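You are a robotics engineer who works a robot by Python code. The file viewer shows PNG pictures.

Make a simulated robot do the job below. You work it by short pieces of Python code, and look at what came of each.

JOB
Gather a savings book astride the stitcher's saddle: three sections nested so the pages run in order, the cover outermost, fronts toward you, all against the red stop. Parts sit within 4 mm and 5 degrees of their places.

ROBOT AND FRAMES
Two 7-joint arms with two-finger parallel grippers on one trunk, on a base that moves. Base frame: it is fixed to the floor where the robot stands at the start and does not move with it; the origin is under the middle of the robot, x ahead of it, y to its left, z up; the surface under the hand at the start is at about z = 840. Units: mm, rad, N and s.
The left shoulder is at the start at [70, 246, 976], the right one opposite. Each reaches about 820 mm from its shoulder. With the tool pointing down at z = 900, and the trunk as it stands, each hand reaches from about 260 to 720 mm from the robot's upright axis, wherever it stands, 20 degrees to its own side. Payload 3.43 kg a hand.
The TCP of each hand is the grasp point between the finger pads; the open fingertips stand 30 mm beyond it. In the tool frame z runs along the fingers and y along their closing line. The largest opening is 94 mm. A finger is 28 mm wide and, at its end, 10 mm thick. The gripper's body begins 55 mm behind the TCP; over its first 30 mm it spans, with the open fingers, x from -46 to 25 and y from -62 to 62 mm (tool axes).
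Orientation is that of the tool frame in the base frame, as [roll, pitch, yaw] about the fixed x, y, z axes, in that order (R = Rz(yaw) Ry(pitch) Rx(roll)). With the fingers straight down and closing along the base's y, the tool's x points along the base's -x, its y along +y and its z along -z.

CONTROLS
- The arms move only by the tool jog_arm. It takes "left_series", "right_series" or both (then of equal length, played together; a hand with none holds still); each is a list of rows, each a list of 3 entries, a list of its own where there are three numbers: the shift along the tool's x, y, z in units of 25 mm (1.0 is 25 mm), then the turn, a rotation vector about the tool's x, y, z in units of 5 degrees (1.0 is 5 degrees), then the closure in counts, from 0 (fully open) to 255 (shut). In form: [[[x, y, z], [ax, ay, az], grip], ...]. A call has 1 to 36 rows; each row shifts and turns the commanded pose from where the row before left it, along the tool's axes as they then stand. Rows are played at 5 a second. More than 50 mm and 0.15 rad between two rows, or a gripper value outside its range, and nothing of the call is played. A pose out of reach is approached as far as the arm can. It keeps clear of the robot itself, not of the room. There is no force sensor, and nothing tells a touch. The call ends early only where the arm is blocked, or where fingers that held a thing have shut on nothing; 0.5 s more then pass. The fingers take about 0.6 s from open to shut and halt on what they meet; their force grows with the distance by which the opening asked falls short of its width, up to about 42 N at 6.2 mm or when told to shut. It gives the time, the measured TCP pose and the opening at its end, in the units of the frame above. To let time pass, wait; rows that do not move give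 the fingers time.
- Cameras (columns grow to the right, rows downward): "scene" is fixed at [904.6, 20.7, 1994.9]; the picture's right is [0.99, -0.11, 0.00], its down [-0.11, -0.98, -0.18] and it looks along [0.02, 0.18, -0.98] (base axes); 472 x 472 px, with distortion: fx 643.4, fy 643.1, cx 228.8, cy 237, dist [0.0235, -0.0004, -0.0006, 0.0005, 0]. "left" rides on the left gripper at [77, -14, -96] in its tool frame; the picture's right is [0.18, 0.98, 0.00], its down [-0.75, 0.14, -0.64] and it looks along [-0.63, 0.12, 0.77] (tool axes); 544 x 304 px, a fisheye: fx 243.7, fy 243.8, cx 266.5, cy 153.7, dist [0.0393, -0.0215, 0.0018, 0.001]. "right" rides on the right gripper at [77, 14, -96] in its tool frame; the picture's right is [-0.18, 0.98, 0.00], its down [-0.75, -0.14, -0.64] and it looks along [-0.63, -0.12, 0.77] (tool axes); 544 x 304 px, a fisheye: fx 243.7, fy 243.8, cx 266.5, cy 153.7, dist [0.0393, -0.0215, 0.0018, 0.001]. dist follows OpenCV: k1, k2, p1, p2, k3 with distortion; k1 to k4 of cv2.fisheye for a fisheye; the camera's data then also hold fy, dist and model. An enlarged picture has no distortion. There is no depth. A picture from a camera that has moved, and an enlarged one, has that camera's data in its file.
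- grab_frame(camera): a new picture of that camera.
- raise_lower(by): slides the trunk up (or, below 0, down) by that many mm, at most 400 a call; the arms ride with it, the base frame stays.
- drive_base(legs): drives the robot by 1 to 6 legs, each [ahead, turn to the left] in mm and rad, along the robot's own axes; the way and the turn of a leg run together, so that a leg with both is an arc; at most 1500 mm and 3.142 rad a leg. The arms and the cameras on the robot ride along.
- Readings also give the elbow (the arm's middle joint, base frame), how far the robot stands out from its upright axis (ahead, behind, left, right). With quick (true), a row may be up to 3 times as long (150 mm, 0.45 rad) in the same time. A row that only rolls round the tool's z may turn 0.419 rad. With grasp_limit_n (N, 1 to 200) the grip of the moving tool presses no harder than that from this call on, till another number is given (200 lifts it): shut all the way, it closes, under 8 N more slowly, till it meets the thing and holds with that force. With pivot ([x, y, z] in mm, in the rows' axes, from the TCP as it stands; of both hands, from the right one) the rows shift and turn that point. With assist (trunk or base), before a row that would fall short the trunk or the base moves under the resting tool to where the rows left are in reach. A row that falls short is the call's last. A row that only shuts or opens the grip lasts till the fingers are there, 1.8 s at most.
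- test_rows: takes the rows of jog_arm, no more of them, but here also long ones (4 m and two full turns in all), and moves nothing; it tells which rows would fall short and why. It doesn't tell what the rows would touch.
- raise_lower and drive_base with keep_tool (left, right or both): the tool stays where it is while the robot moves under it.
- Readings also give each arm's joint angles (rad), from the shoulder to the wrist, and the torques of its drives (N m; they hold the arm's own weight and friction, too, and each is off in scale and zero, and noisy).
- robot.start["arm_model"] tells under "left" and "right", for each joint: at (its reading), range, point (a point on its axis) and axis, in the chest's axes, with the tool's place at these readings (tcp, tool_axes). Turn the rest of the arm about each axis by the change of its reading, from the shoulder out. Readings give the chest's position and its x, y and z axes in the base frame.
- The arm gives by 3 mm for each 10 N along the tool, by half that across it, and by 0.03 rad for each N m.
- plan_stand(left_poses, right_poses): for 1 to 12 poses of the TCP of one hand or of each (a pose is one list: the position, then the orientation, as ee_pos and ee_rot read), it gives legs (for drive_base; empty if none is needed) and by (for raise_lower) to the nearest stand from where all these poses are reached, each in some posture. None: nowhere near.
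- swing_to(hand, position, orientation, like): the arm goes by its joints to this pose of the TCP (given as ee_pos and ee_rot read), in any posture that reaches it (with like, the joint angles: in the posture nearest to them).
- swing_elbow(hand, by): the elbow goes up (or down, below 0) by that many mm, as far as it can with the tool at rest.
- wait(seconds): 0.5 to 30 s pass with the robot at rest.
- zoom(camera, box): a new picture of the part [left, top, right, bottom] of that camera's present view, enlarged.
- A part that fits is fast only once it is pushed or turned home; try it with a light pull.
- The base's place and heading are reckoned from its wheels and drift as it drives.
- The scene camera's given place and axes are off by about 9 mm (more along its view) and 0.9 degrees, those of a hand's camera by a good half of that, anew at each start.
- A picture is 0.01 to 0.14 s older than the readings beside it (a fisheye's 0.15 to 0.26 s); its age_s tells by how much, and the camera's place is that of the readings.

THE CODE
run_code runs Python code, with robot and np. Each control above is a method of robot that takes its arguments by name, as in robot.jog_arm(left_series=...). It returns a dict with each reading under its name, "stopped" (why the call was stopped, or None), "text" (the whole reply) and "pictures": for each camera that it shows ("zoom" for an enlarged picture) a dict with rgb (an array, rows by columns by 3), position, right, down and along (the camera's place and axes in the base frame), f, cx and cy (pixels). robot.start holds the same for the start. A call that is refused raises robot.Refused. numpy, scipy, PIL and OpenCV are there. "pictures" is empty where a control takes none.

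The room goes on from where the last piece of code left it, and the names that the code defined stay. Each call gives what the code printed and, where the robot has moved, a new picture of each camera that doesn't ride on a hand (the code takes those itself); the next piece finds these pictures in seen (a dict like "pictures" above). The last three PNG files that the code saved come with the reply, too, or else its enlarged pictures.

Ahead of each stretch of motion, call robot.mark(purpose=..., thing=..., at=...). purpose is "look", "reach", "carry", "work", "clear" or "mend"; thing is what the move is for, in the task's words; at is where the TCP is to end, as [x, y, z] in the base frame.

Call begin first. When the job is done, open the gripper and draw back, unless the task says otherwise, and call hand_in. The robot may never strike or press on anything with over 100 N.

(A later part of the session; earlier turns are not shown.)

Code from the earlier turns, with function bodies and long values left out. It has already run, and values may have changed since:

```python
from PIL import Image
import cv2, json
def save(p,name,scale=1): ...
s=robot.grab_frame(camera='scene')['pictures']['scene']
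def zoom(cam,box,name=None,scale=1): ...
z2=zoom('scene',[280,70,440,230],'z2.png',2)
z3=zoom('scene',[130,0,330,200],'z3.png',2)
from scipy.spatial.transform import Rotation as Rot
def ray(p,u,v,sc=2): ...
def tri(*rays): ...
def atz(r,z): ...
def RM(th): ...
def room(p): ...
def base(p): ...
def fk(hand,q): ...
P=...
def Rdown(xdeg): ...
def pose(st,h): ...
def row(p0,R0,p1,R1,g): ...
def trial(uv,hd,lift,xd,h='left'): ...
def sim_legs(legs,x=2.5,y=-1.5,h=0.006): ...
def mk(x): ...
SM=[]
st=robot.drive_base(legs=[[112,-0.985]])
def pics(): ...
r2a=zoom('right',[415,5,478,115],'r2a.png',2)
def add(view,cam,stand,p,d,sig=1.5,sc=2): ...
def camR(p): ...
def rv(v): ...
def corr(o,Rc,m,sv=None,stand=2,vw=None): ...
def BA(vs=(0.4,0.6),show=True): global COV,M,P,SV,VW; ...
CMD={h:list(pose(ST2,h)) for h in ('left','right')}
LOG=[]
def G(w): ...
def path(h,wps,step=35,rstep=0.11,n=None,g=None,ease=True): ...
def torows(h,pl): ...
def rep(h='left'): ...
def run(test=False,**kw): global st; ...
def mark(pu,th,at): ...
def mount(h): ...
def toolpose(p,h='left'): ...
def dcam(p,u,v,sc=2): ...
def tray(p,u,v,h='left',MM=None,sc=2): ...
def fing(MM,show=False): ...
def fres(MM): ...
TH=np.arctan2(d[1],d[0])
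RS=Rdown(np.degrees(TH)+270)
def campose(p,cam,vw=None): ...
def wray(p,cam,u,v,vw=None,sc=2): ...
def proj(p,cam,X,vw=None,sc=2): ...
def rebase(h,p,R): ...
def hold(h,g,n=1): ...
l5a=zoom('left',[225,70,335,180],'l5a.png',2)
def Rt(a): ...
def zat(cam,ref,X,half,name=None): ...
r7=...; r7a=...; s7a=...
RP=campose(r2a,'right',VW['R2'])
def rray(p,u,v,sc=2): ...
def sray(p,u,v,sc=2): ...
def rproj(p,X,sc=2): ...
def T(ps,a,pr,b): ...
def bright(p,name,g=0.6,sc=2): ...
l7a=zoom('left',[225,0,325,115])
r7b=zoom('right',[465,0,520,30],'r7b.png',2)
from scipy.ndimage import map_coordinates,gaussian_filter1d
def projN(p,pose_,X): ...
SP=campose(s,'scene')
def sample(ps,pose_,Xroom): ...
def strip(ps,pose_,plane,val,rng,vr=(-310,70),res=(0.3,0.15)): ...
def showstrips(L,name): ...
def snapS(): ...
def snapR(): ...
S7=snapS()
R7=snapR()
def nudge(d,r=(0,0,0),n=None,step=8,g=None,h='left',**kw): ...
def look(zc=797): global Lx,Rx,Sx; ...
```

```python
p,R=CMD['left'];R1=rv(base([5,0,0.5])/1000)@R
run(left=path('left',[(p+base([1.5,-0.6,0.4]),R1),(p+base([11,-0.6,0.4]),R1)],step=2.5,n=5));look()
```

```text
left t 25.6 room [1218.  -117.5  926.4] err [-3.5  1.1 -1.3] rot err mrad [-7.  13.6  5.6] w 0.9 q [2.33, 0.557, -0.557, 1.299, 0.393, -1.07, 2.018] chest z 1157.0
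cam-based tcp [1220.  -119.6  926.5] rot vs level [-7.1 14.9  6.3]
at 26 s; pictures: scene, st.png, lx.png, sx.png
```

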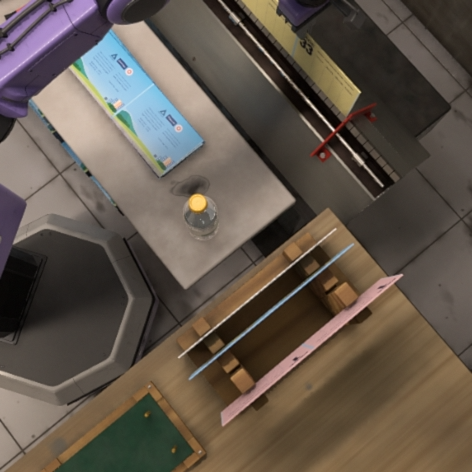

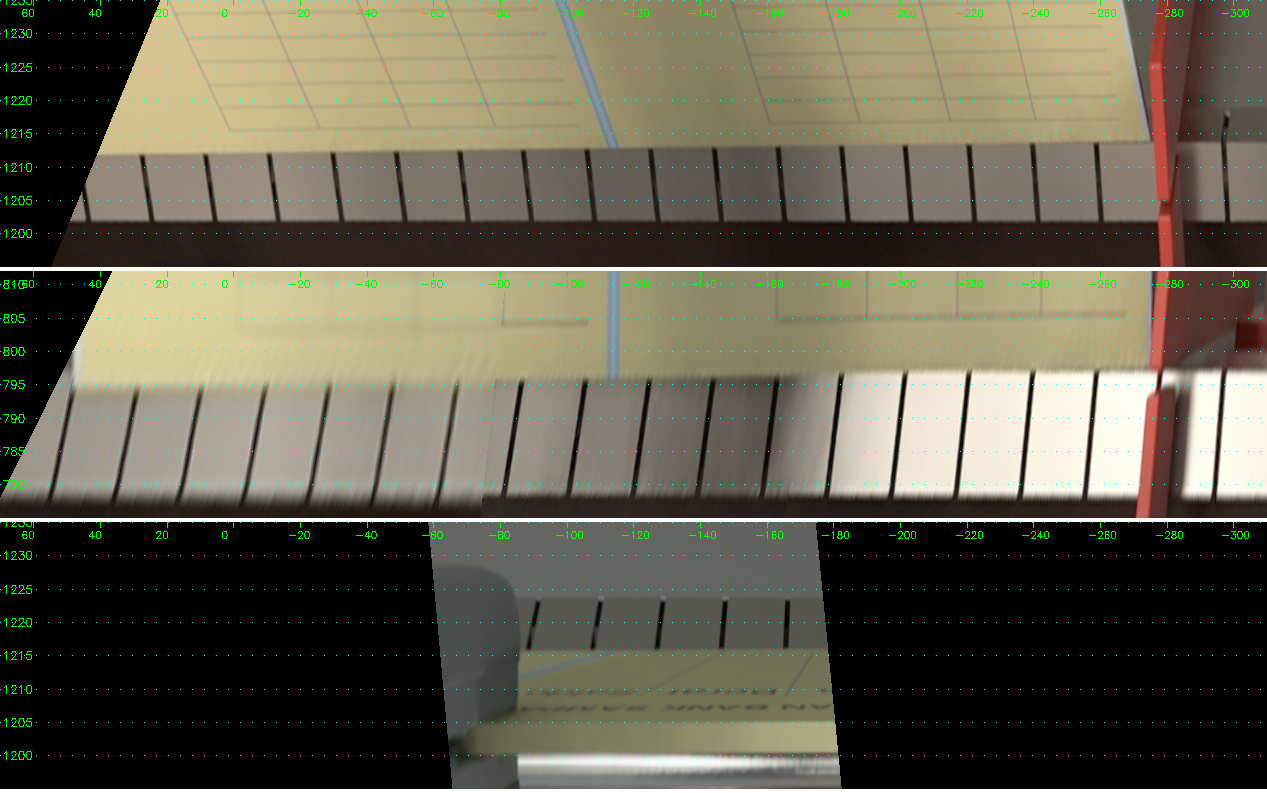

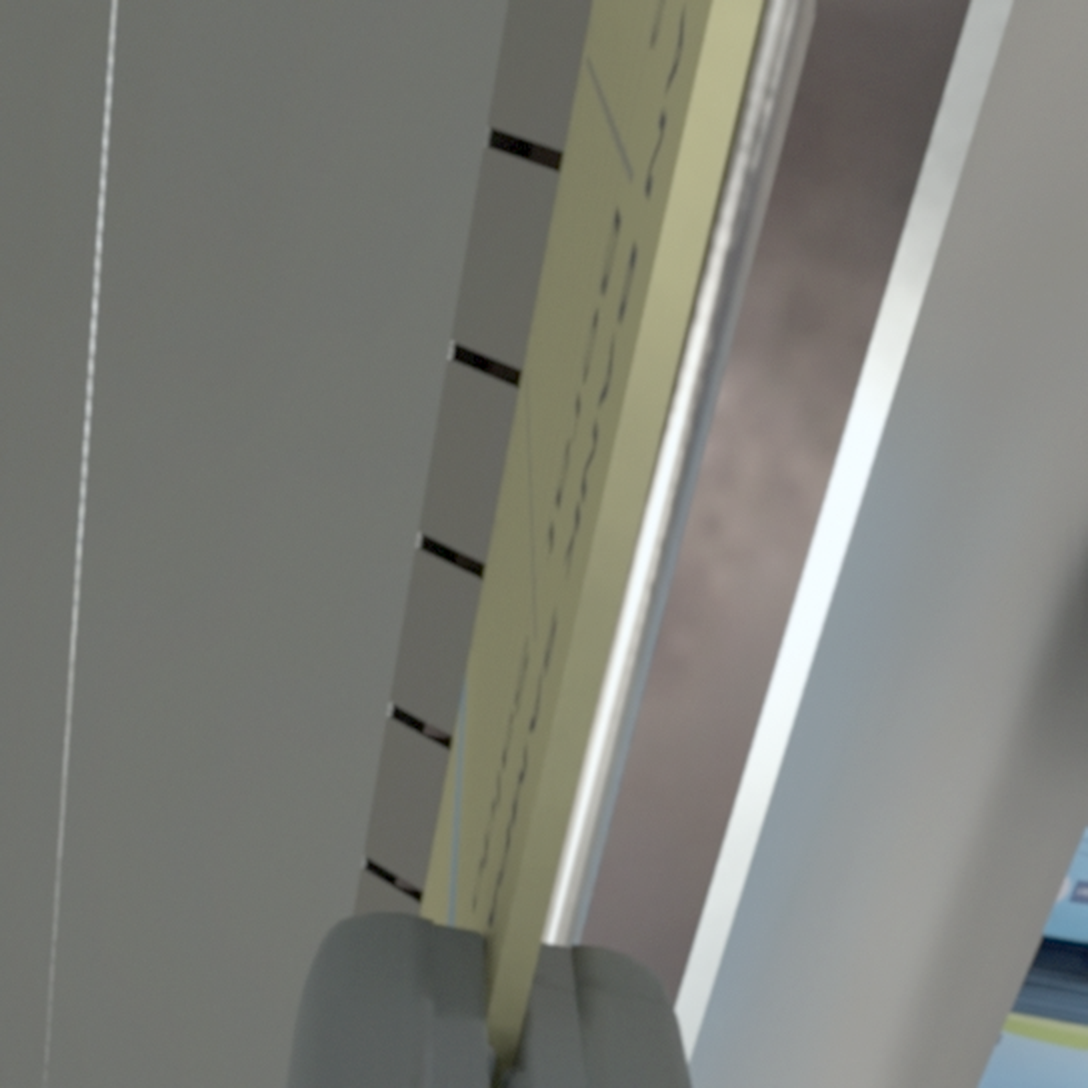

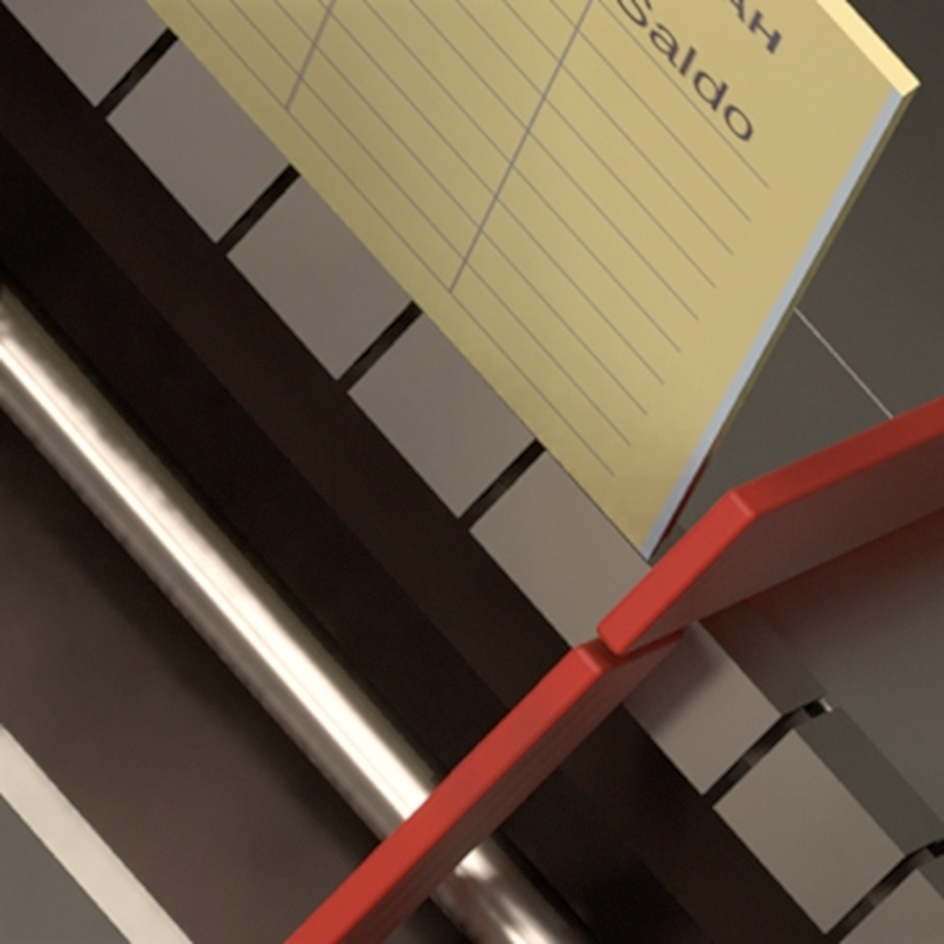

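```python
for s_,c_ in LOG[-4:]: print(s_['left_joint torques'],s_['left_width'])
mark('work','the innermost section (page 33): open it on the ridge',CMD['left'][0])
run(left=hold('left',255,2),grasp_limit_n=2);look();print(st['left_joint torques'])
```

```text
[14.0, 2.93, -1.26, -7.95, 0.2, -0.06, 0.05] 0.8
[12.13, -9.82, -1.21, -6.66, 0.12, -0.02, -0.02] 0.8
[12.18, -9.4, -1.87, -6.84, 0.19, 0.02, 0.02] 0.8
[11.97, -9.11, -1.84, -8.1, -0.07, 0.83, -0.03] 0.9
left t 26.1 room [1218.2 -117.5  926.3] err [-3.3  1.1 -1.4] rot err mrad [-6.  13.6  5.6] w 0.9 q [2.328, 0.557, -0.557, 1.297, 0.393, -1.072, 2.018] chest z 1156.9
cam-based tcp [1220.3 -119.5  926.5] rot vs level [-6.2 15.2  5.4]
[12.3, -9.38, -2.5, -7.85, -0.08, 0.91, -0.08]
at 26 s; pictures: scene, st.png, lx.png, sx.png
```

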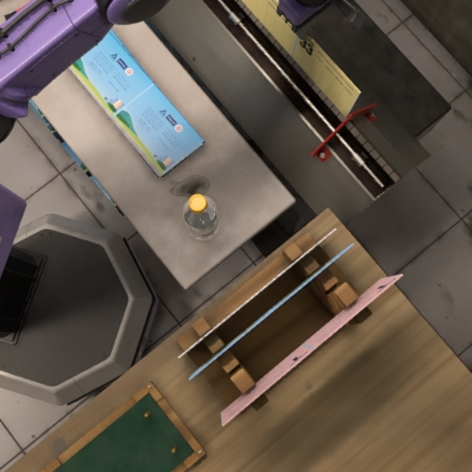

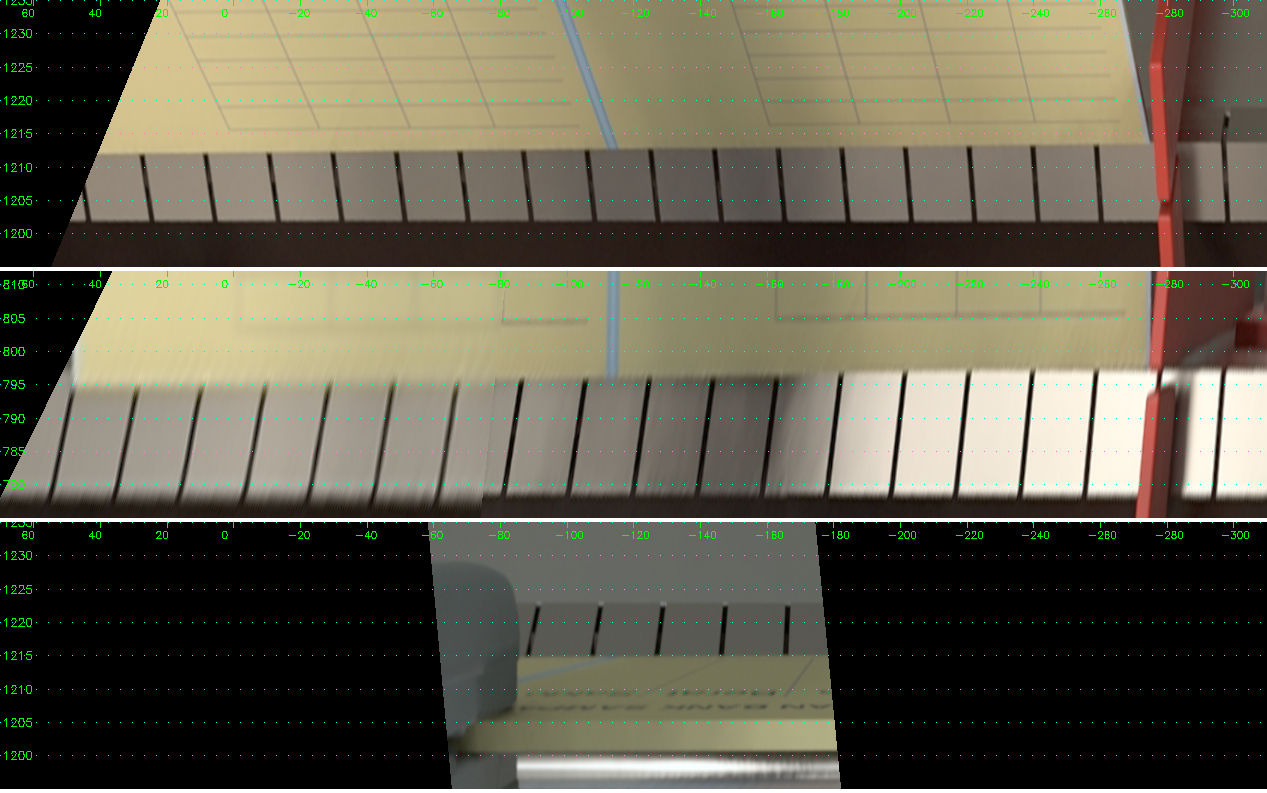

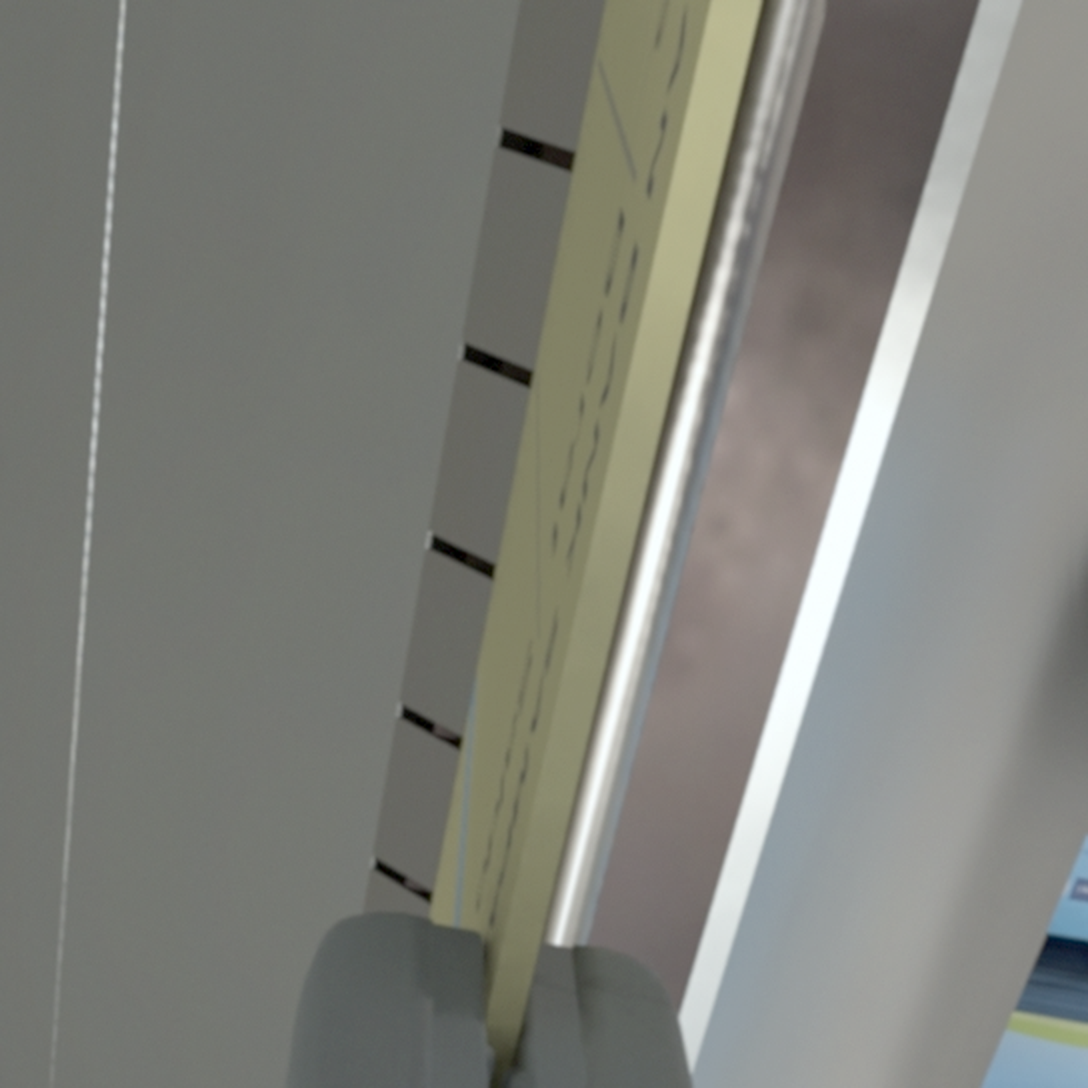

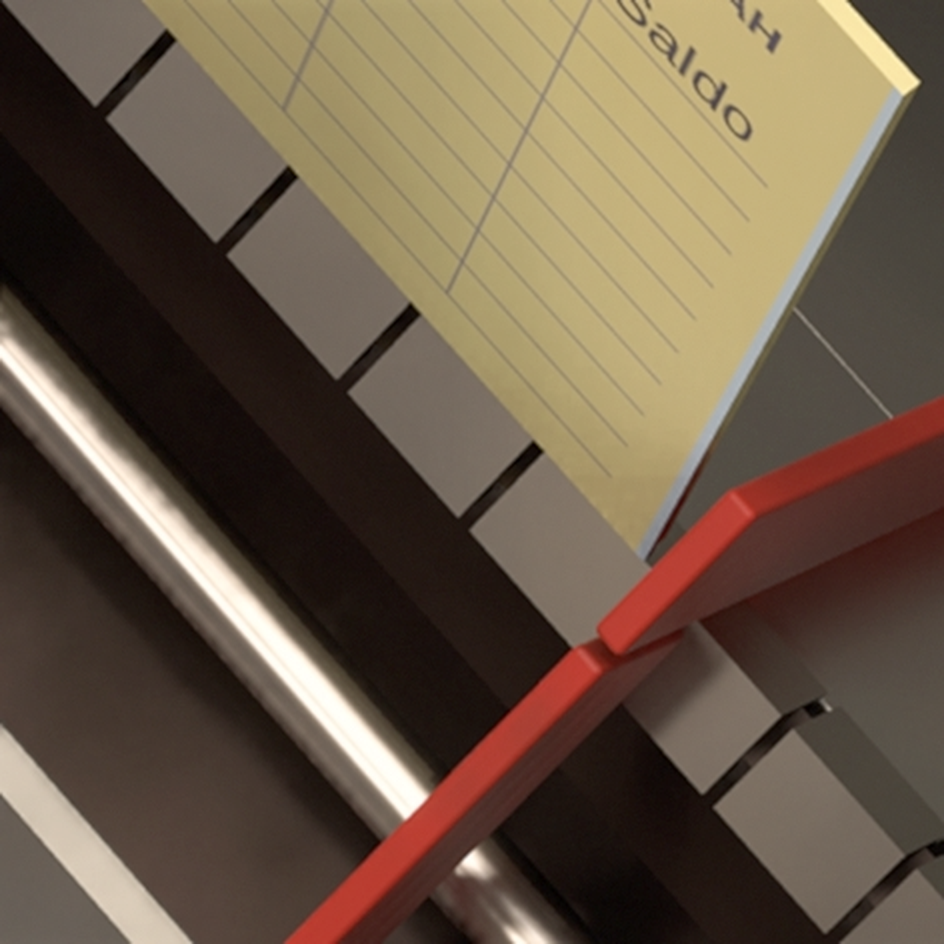

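```python
def jac(h,s_,X):
    q=np.array(s_[h+'_joint angles']);C=np.array(s_['chest axes']).T;c=np.array(s_['chest position'])
    p,R,_=fk(h,q);loc=R.T@(C.T@(X-c)-p);J=np.zeros((6,7))
    for i in range(7):
        q2=q.copy();q2[i]+=1e-5;p2,R2,_=fk(h,q2)
        J[:3,i]=room(C@((p2+R2@loc)-(p+R@loc)))/1e-5/1000;J[3:,i]=room(C@Rot.from_matrix(R2@R.T).as_rotvec())/1e-5
    return J
with np.printoptions(precision=3): print(jac('left',st,base([1213,-115,797])))
st=robot.wait(seconds=1.5);rep();print(st['left_joint torques']);look()
```

```text
[[ 0.2   -0.125 -0.144 -0.488 -0.041  0.249 -0.003]
 [-0.3    0.234 -0.58   0.13  -0.254 -0.121 -0.004]
 [ 0.376 -0.25  -0.026 -0.27  -0.001 -0.008  0.   ]
 [-0.832 -0.381 -0.782  0.218 -0.774 -0.364  0.015]
 [-0.554  0.572  0.221  0.973  0.125 -0.78   0.003]
 [-0.001  0.727 -0.584  0.076  0.621  0.508  1.   ]]
left t 27.6 room [1218.2 -117.2  926.3] err [-3.3  1.4 -1.4] rot err mrad [-6.  13.6  3.6] w 0.9 q [2.328, 0.557, -0.557, 1.297, 0.393, -1.072, 2.018] chest z 1156.9
[12.37, -9.54, -1.77, -8.0, -0.01, 0.88, -0.01]
cam-based tcp [1220.3 -119.3  926.4] rot vs level [-5.4 15.3  5. ]
at 28 s; pictures: scene, st.png, lx.png, sx.png
```

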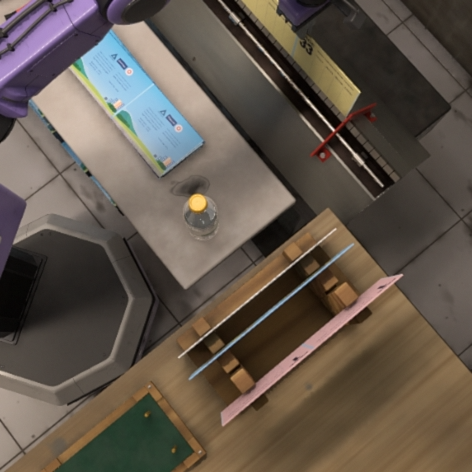

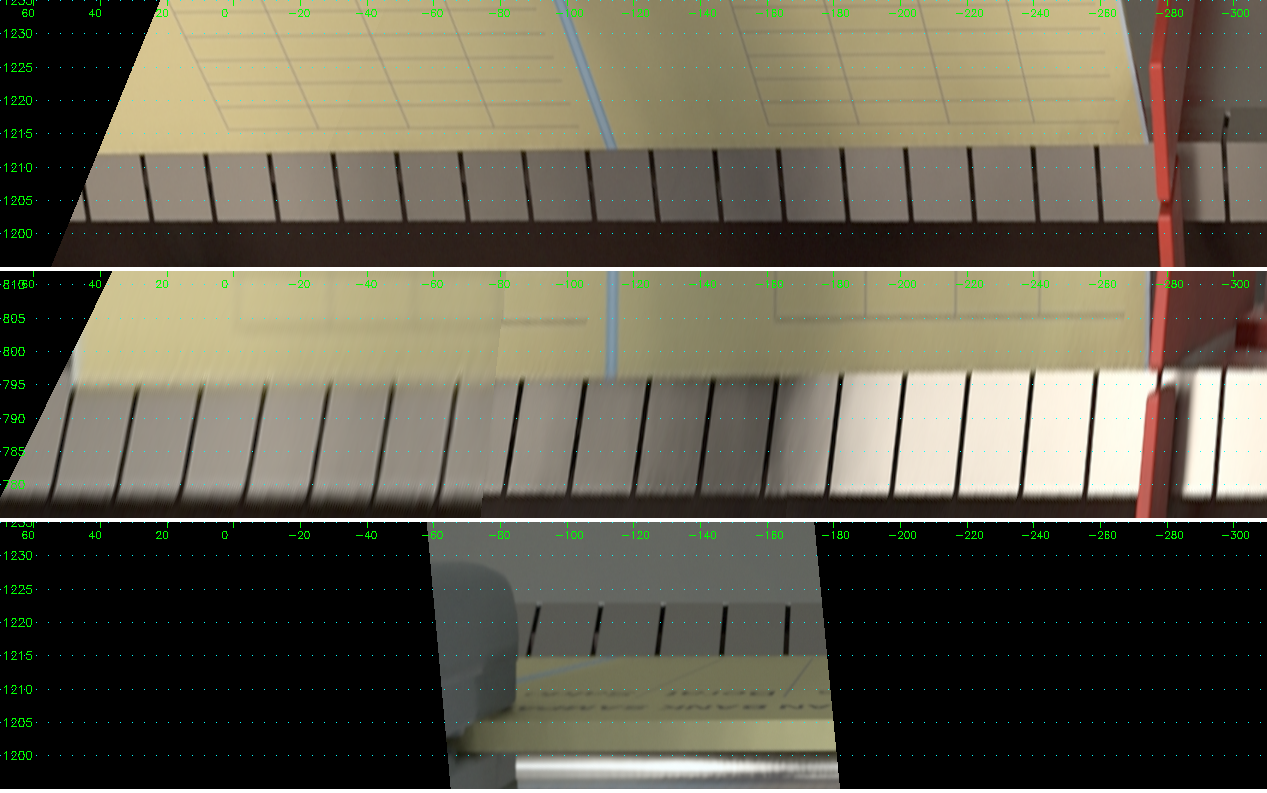

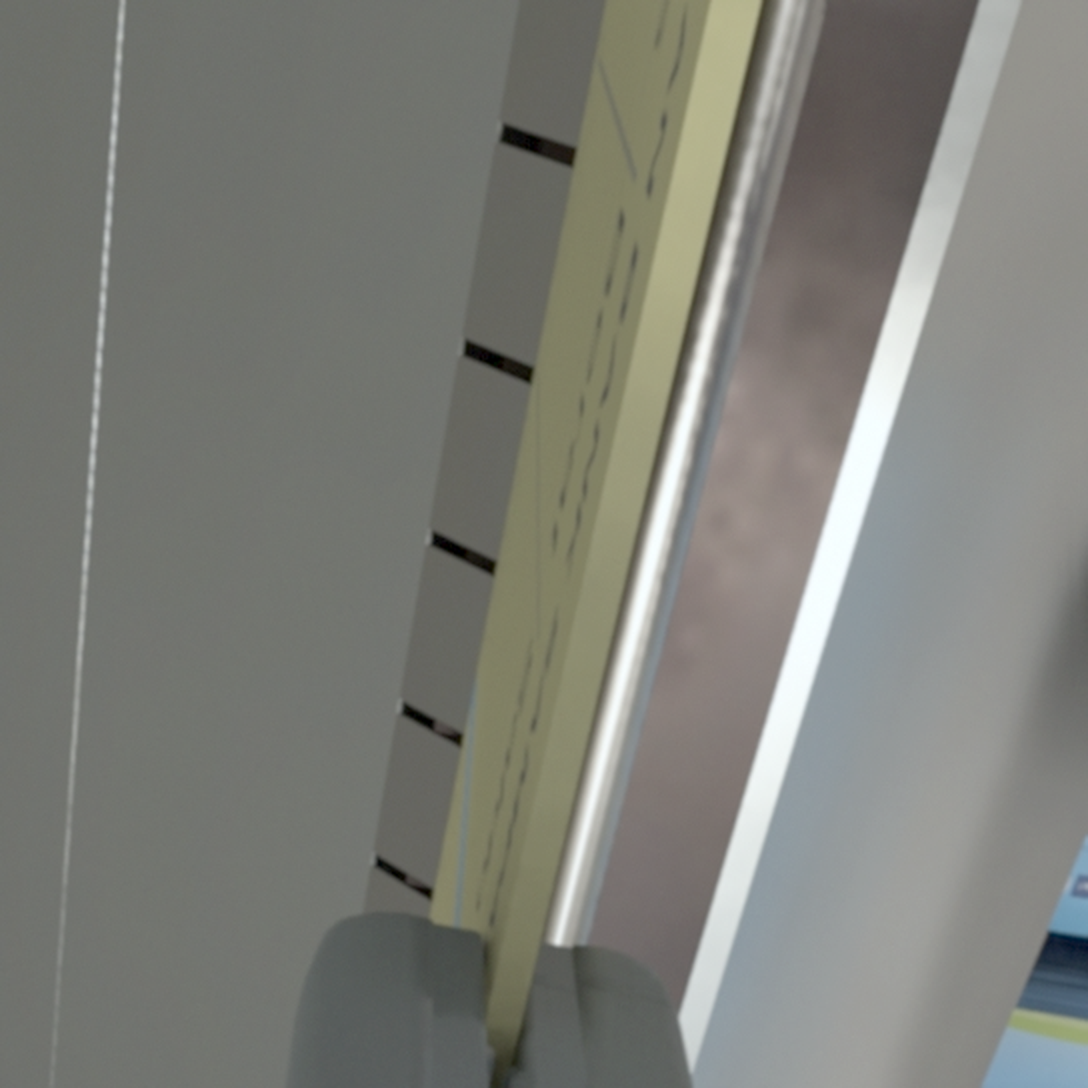

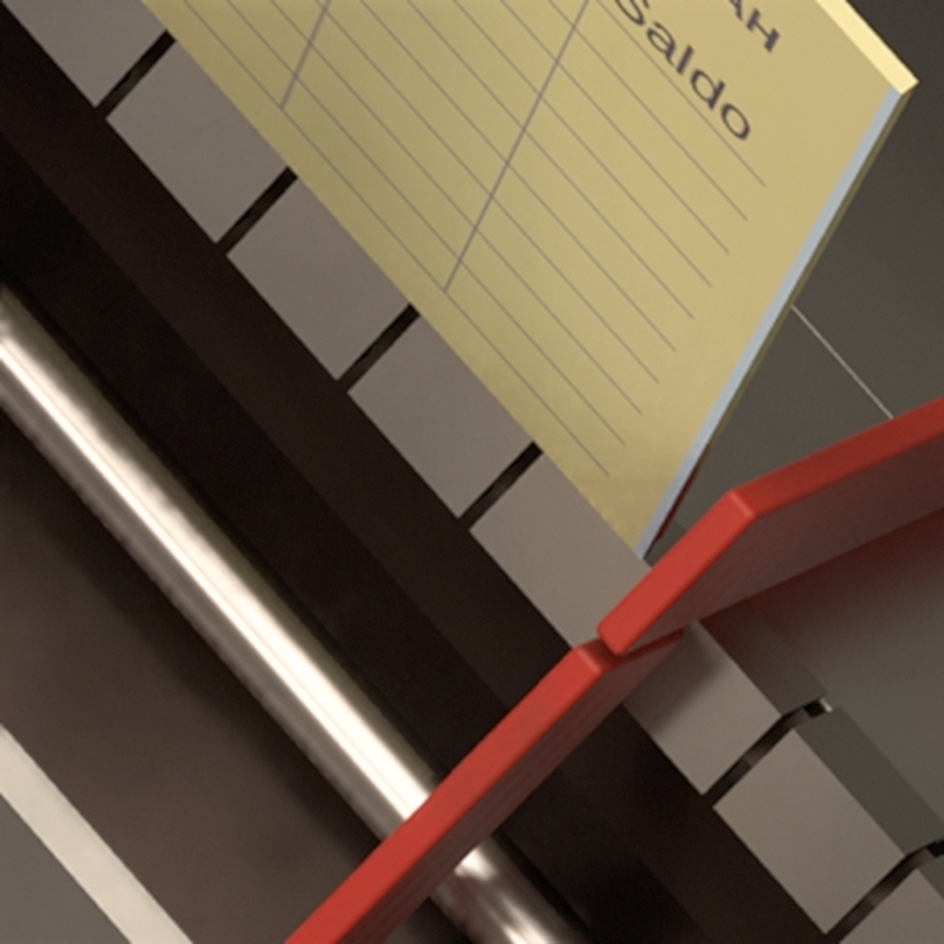

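```python
T0=np.array([12.15,-9.6,-1.5,-6.75,0.15,0.0,0.0])
def force():
    J=jac('left',st,base([1213,-115,797]))[:3];w=1/np.array([.3,.3,.35,.2,.08,.06,.06])
    dt=np.array(st['left_joint torques'])-T0
    print('force on the sheet',np.linalg.lstsq(-(J*w).T,dt*w,rcond=None)[0],st['left_joint torques'])
p,R=CMD['left'];R1=rv(base([2,0,0])/1000)@R
run(left=path('left',[(p+base([0,0,-1.5]),R1),(p+base([4,0,-2]),R1)],step=2,n=4));look();force()
```

```text
left t 29.6 room [1225.1 -118.1  924.4] err [-0.4  0.5 -1.3] rot err mrad [-4.   1.6  5.7] w 0.6 q [2.314, 0.56, -0.553, 1.281, 0.389, -1.059, 2.012] chest z 1156.9
cam-based tcp [1225.  -118.3  923.1] rot vs level [-2.8  0.8  1.6]
force on the sheet [-0.3 -0.3  0.2] [12.69, -8.71, -1.98, -6.77, 0.1, 0.06, 0.02]
at 30 s; pictures: scene, st.png, lx.png, sx.png
```

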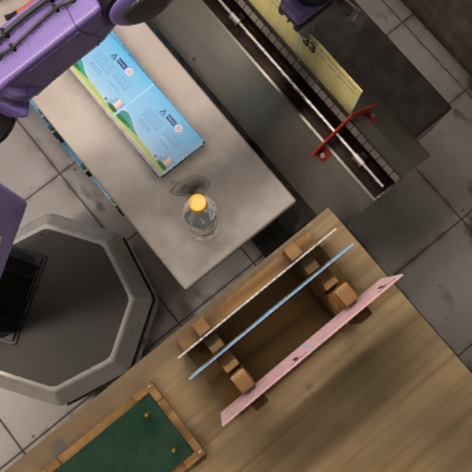

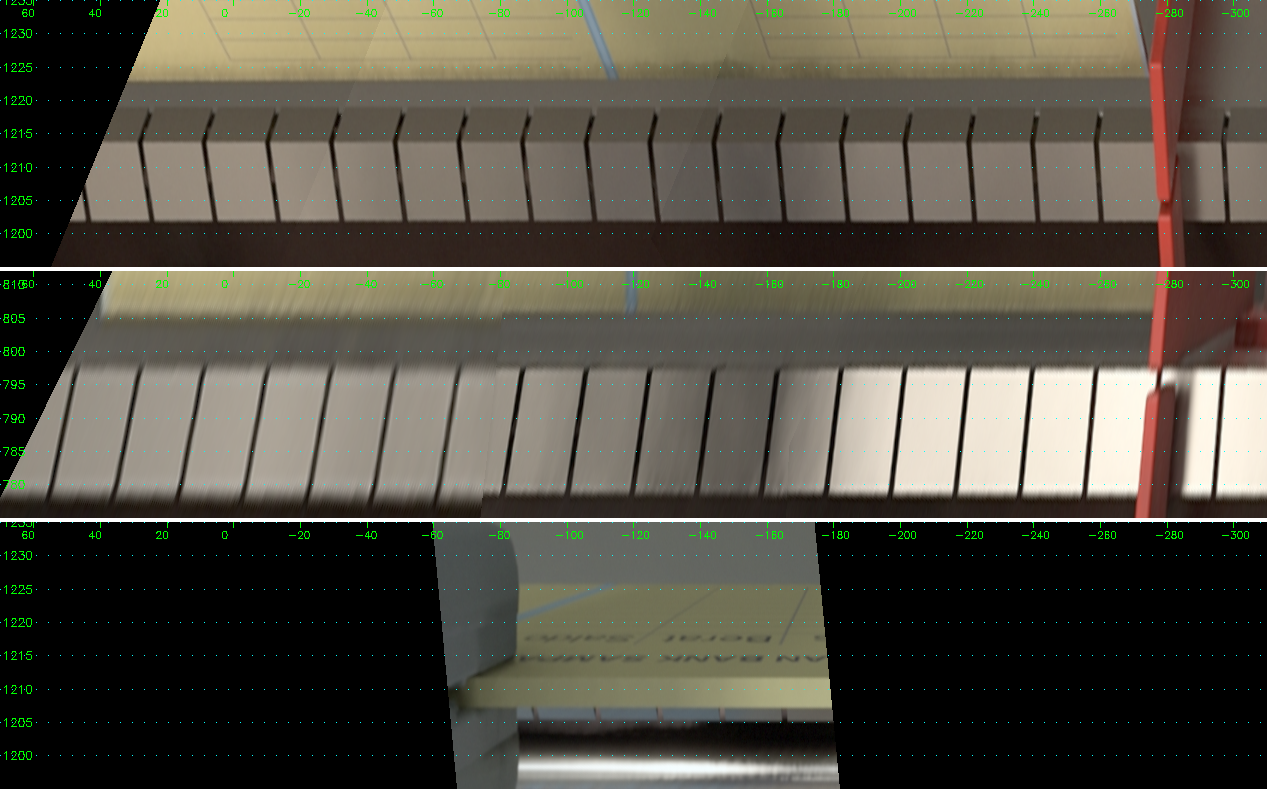

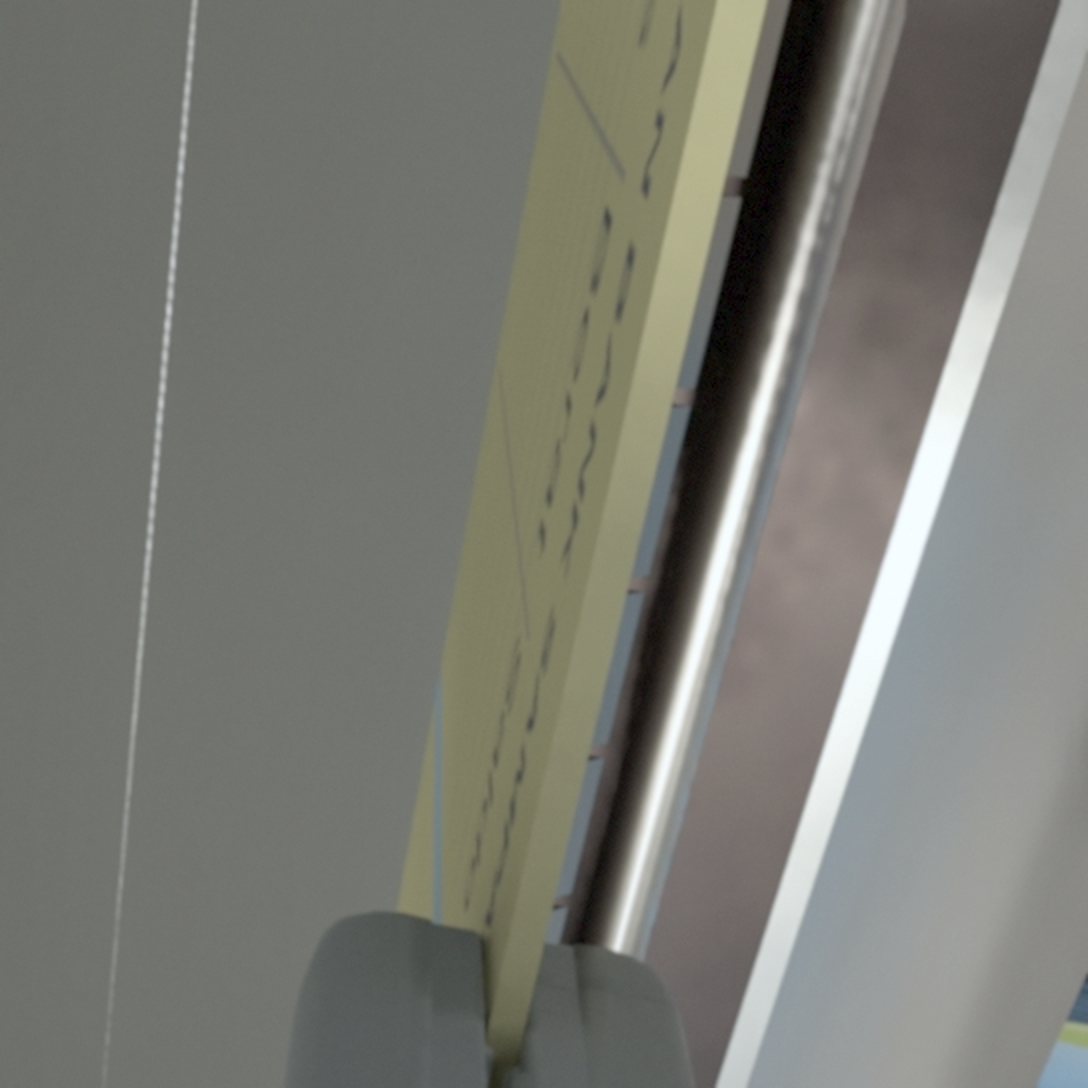

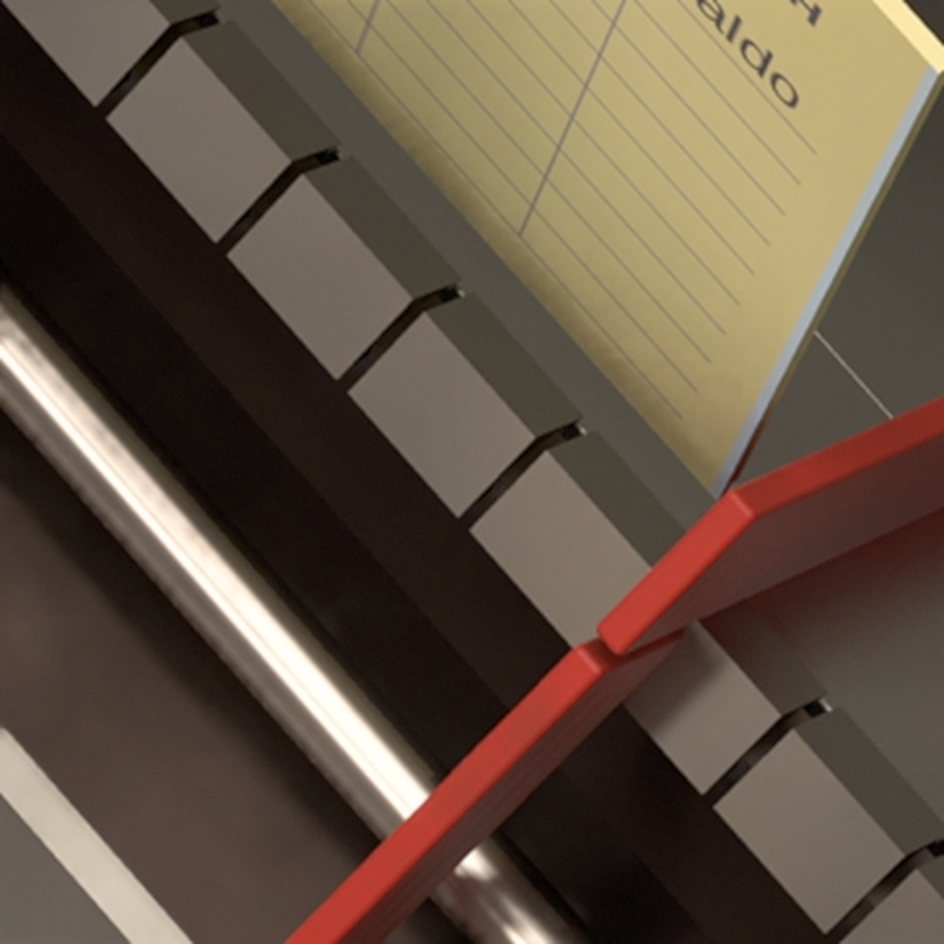

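```python
l8,r8=pics()
l8a=zoom('left',[430,25,500,100]);bright(l8a,'l8a.png',0.8)
s8a=zoom('scene',[160,150,230,220],'s8a.png',2)
r8a=zoom('right',[405,0,455,35],'r8a.png',2)
```

```text
at 30 s; pictures: l8a.png, s8a.png, r8a.png
```

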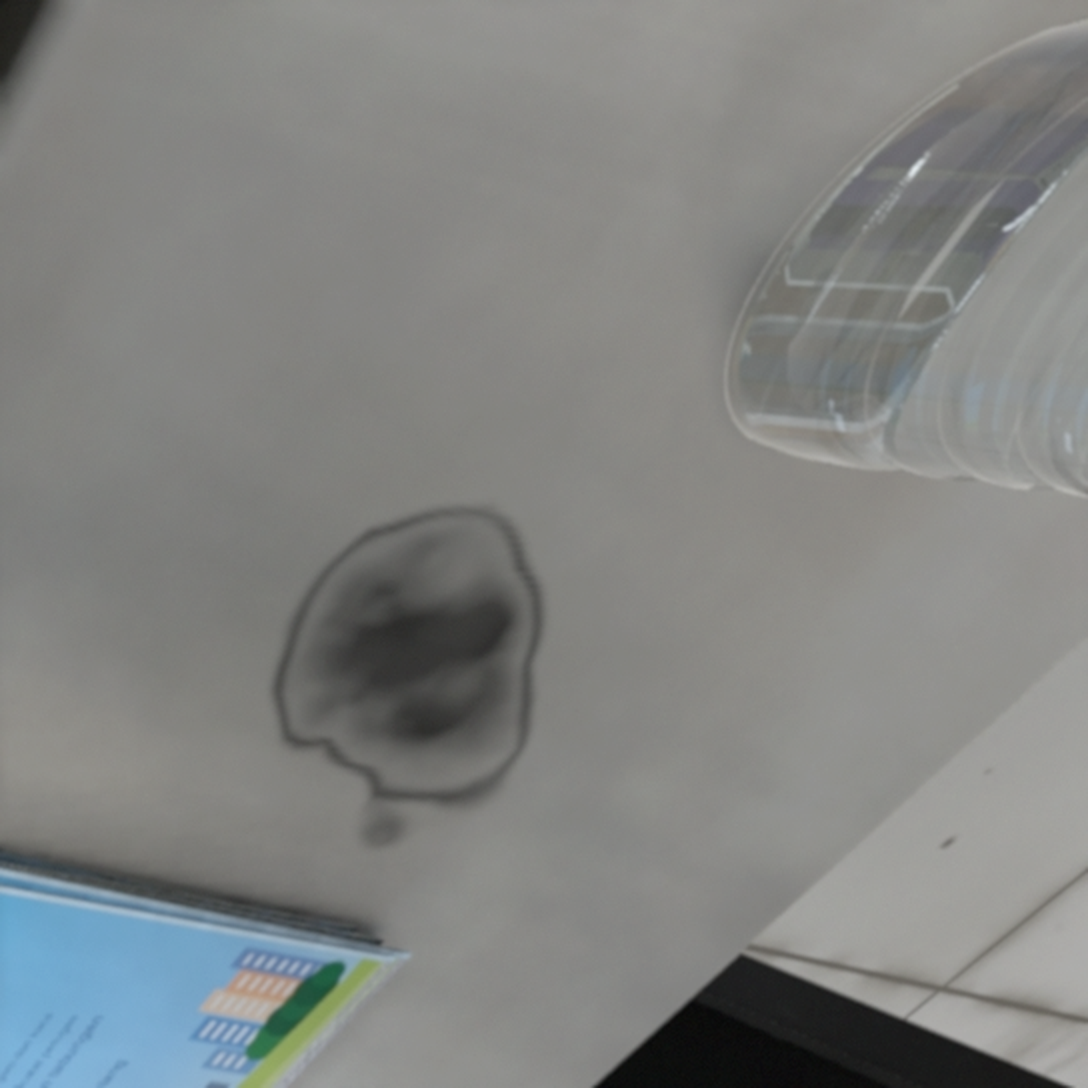

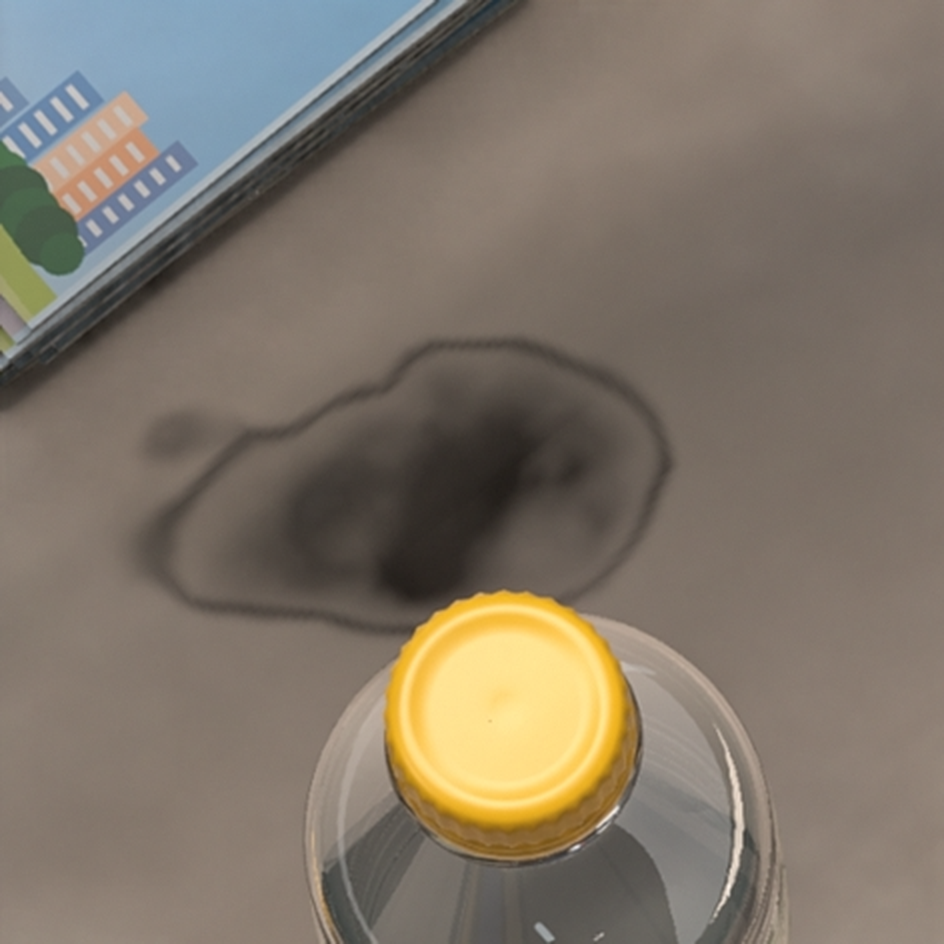

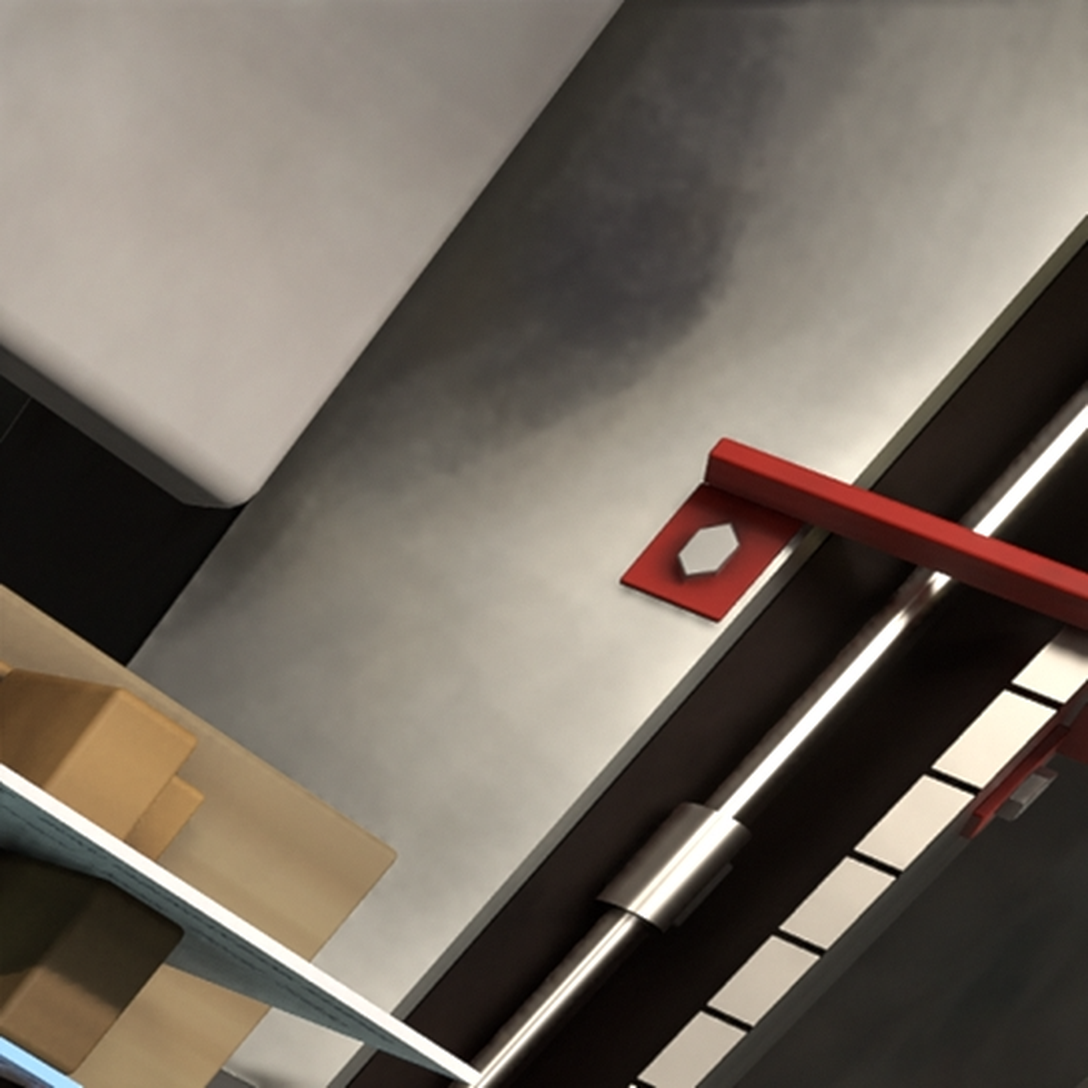

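```python
X,e=tri(wray(l8a,'left',382,826),sray(s8a,175,436),rray(r7b,121,551));print(room(X),e)
X,e=tri(wray(l8a,'left',328,743),sray(s8a,385,388));print(room(X),e)
ZT=X[2]
for n,r_,z in [('far edge',sray(z3,0,22),ZT),('far edge',sray(z3,780,940),ZT),('stack',sray(z3,356,672),ZT+20),('stack',sray(z3,0,250),ZT+20),('corner',sray(z2,94,772),ZT),('far edge r',rray(r8a,622,0),ZT)]: print(n,room(atz(r_,z)))
lg=zoom('left',[252,85,294,127]);bright(lg,'lg.png',0.6)
def aty(r,y): o,d=r;return o+d*(y-o[1])/d[1]
def atx(r,x): o,d=r;return o+d*(x-o[0])/d[0]
print(atx(tray(l5a,434,398),14.4),atx(tray(l5a,432,283),14.4),aty(tray(l5a,518,0),-1.2),aty(tray(l5a,570,0),1.2))
```

```text
[ 884.4 -140.3  702.2] [0.9 0.5 0.5]
[ 913.9 -154.7  703.4] [0.2 0.2]
far edge [1055.7  224.7  703.4]
far edge [1054.9 -325.7  703.4]
stack [ 985.3 -122.   723.4]
stack [984.9 128.2 723.4]
corner [1053.7 -328.7  703.4]
far edge r [1052.6 -224.3  703.4]
[14.4 -1.1 11.2] [14.4 -1.  23.7] [33.7 -1.2 12.1] [33.7  1.2 13.3]
at 30 s; pictures: lg.png
```

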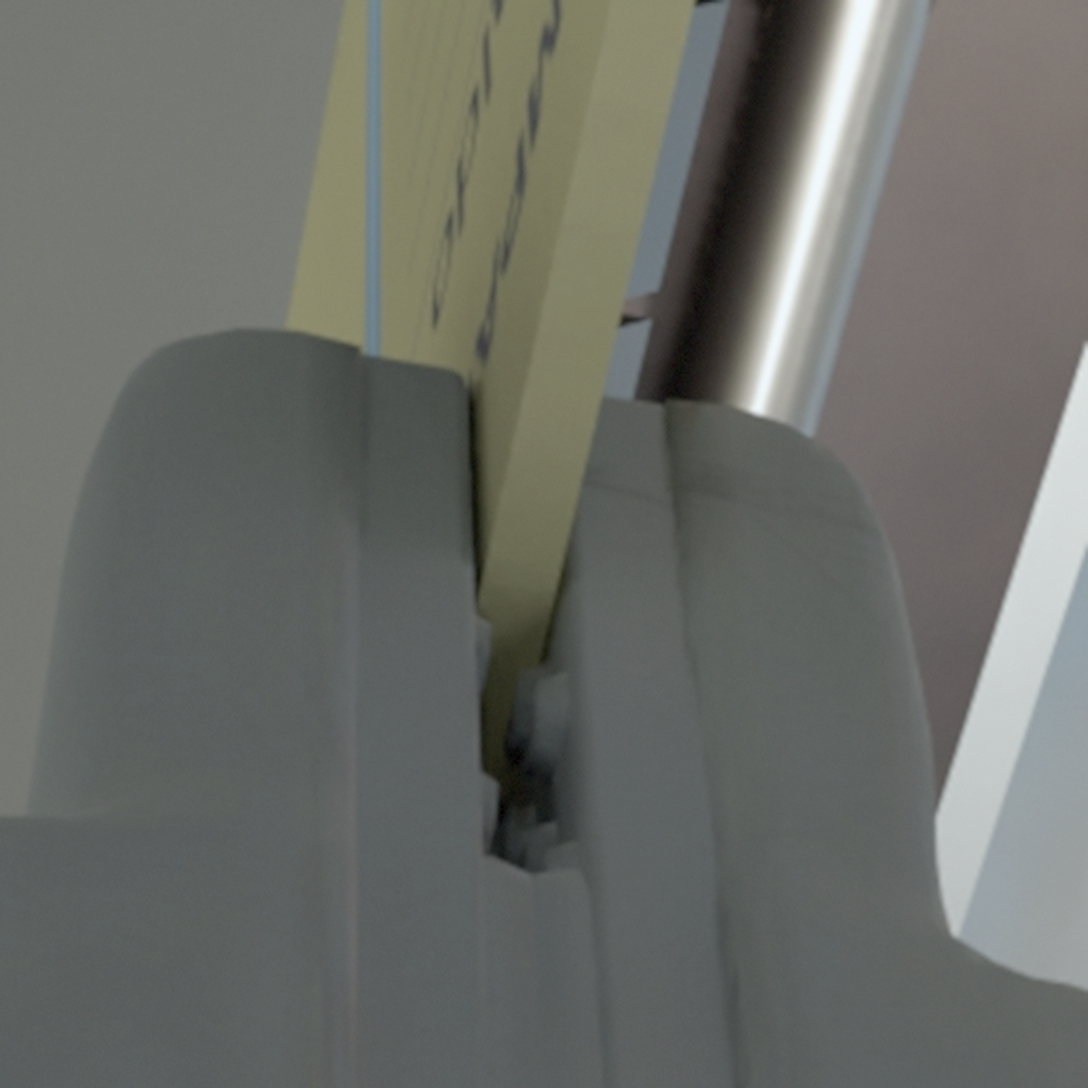

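```python
print(proj(r8,'right',base([1223,-118,902]),sc=1))
rg=zat('right',r8,base([1223,-125,900]),10,'rg.png');print(rg['f'])
showstrips([strip([rg]+Rx,RP,'u',1223.6,(880,920),vr=(-200,-60),res=(0.12,0.12)),strip([zoom('scene',[270,10,320,60])],SP,'u',1223.6,(880,920),vr=(-200,-60),res=(0.12,0.12))],'st.png')
```

```text
[508.9   2.6]
467.6
at 30 s; pictures: rg.png, st.png
```

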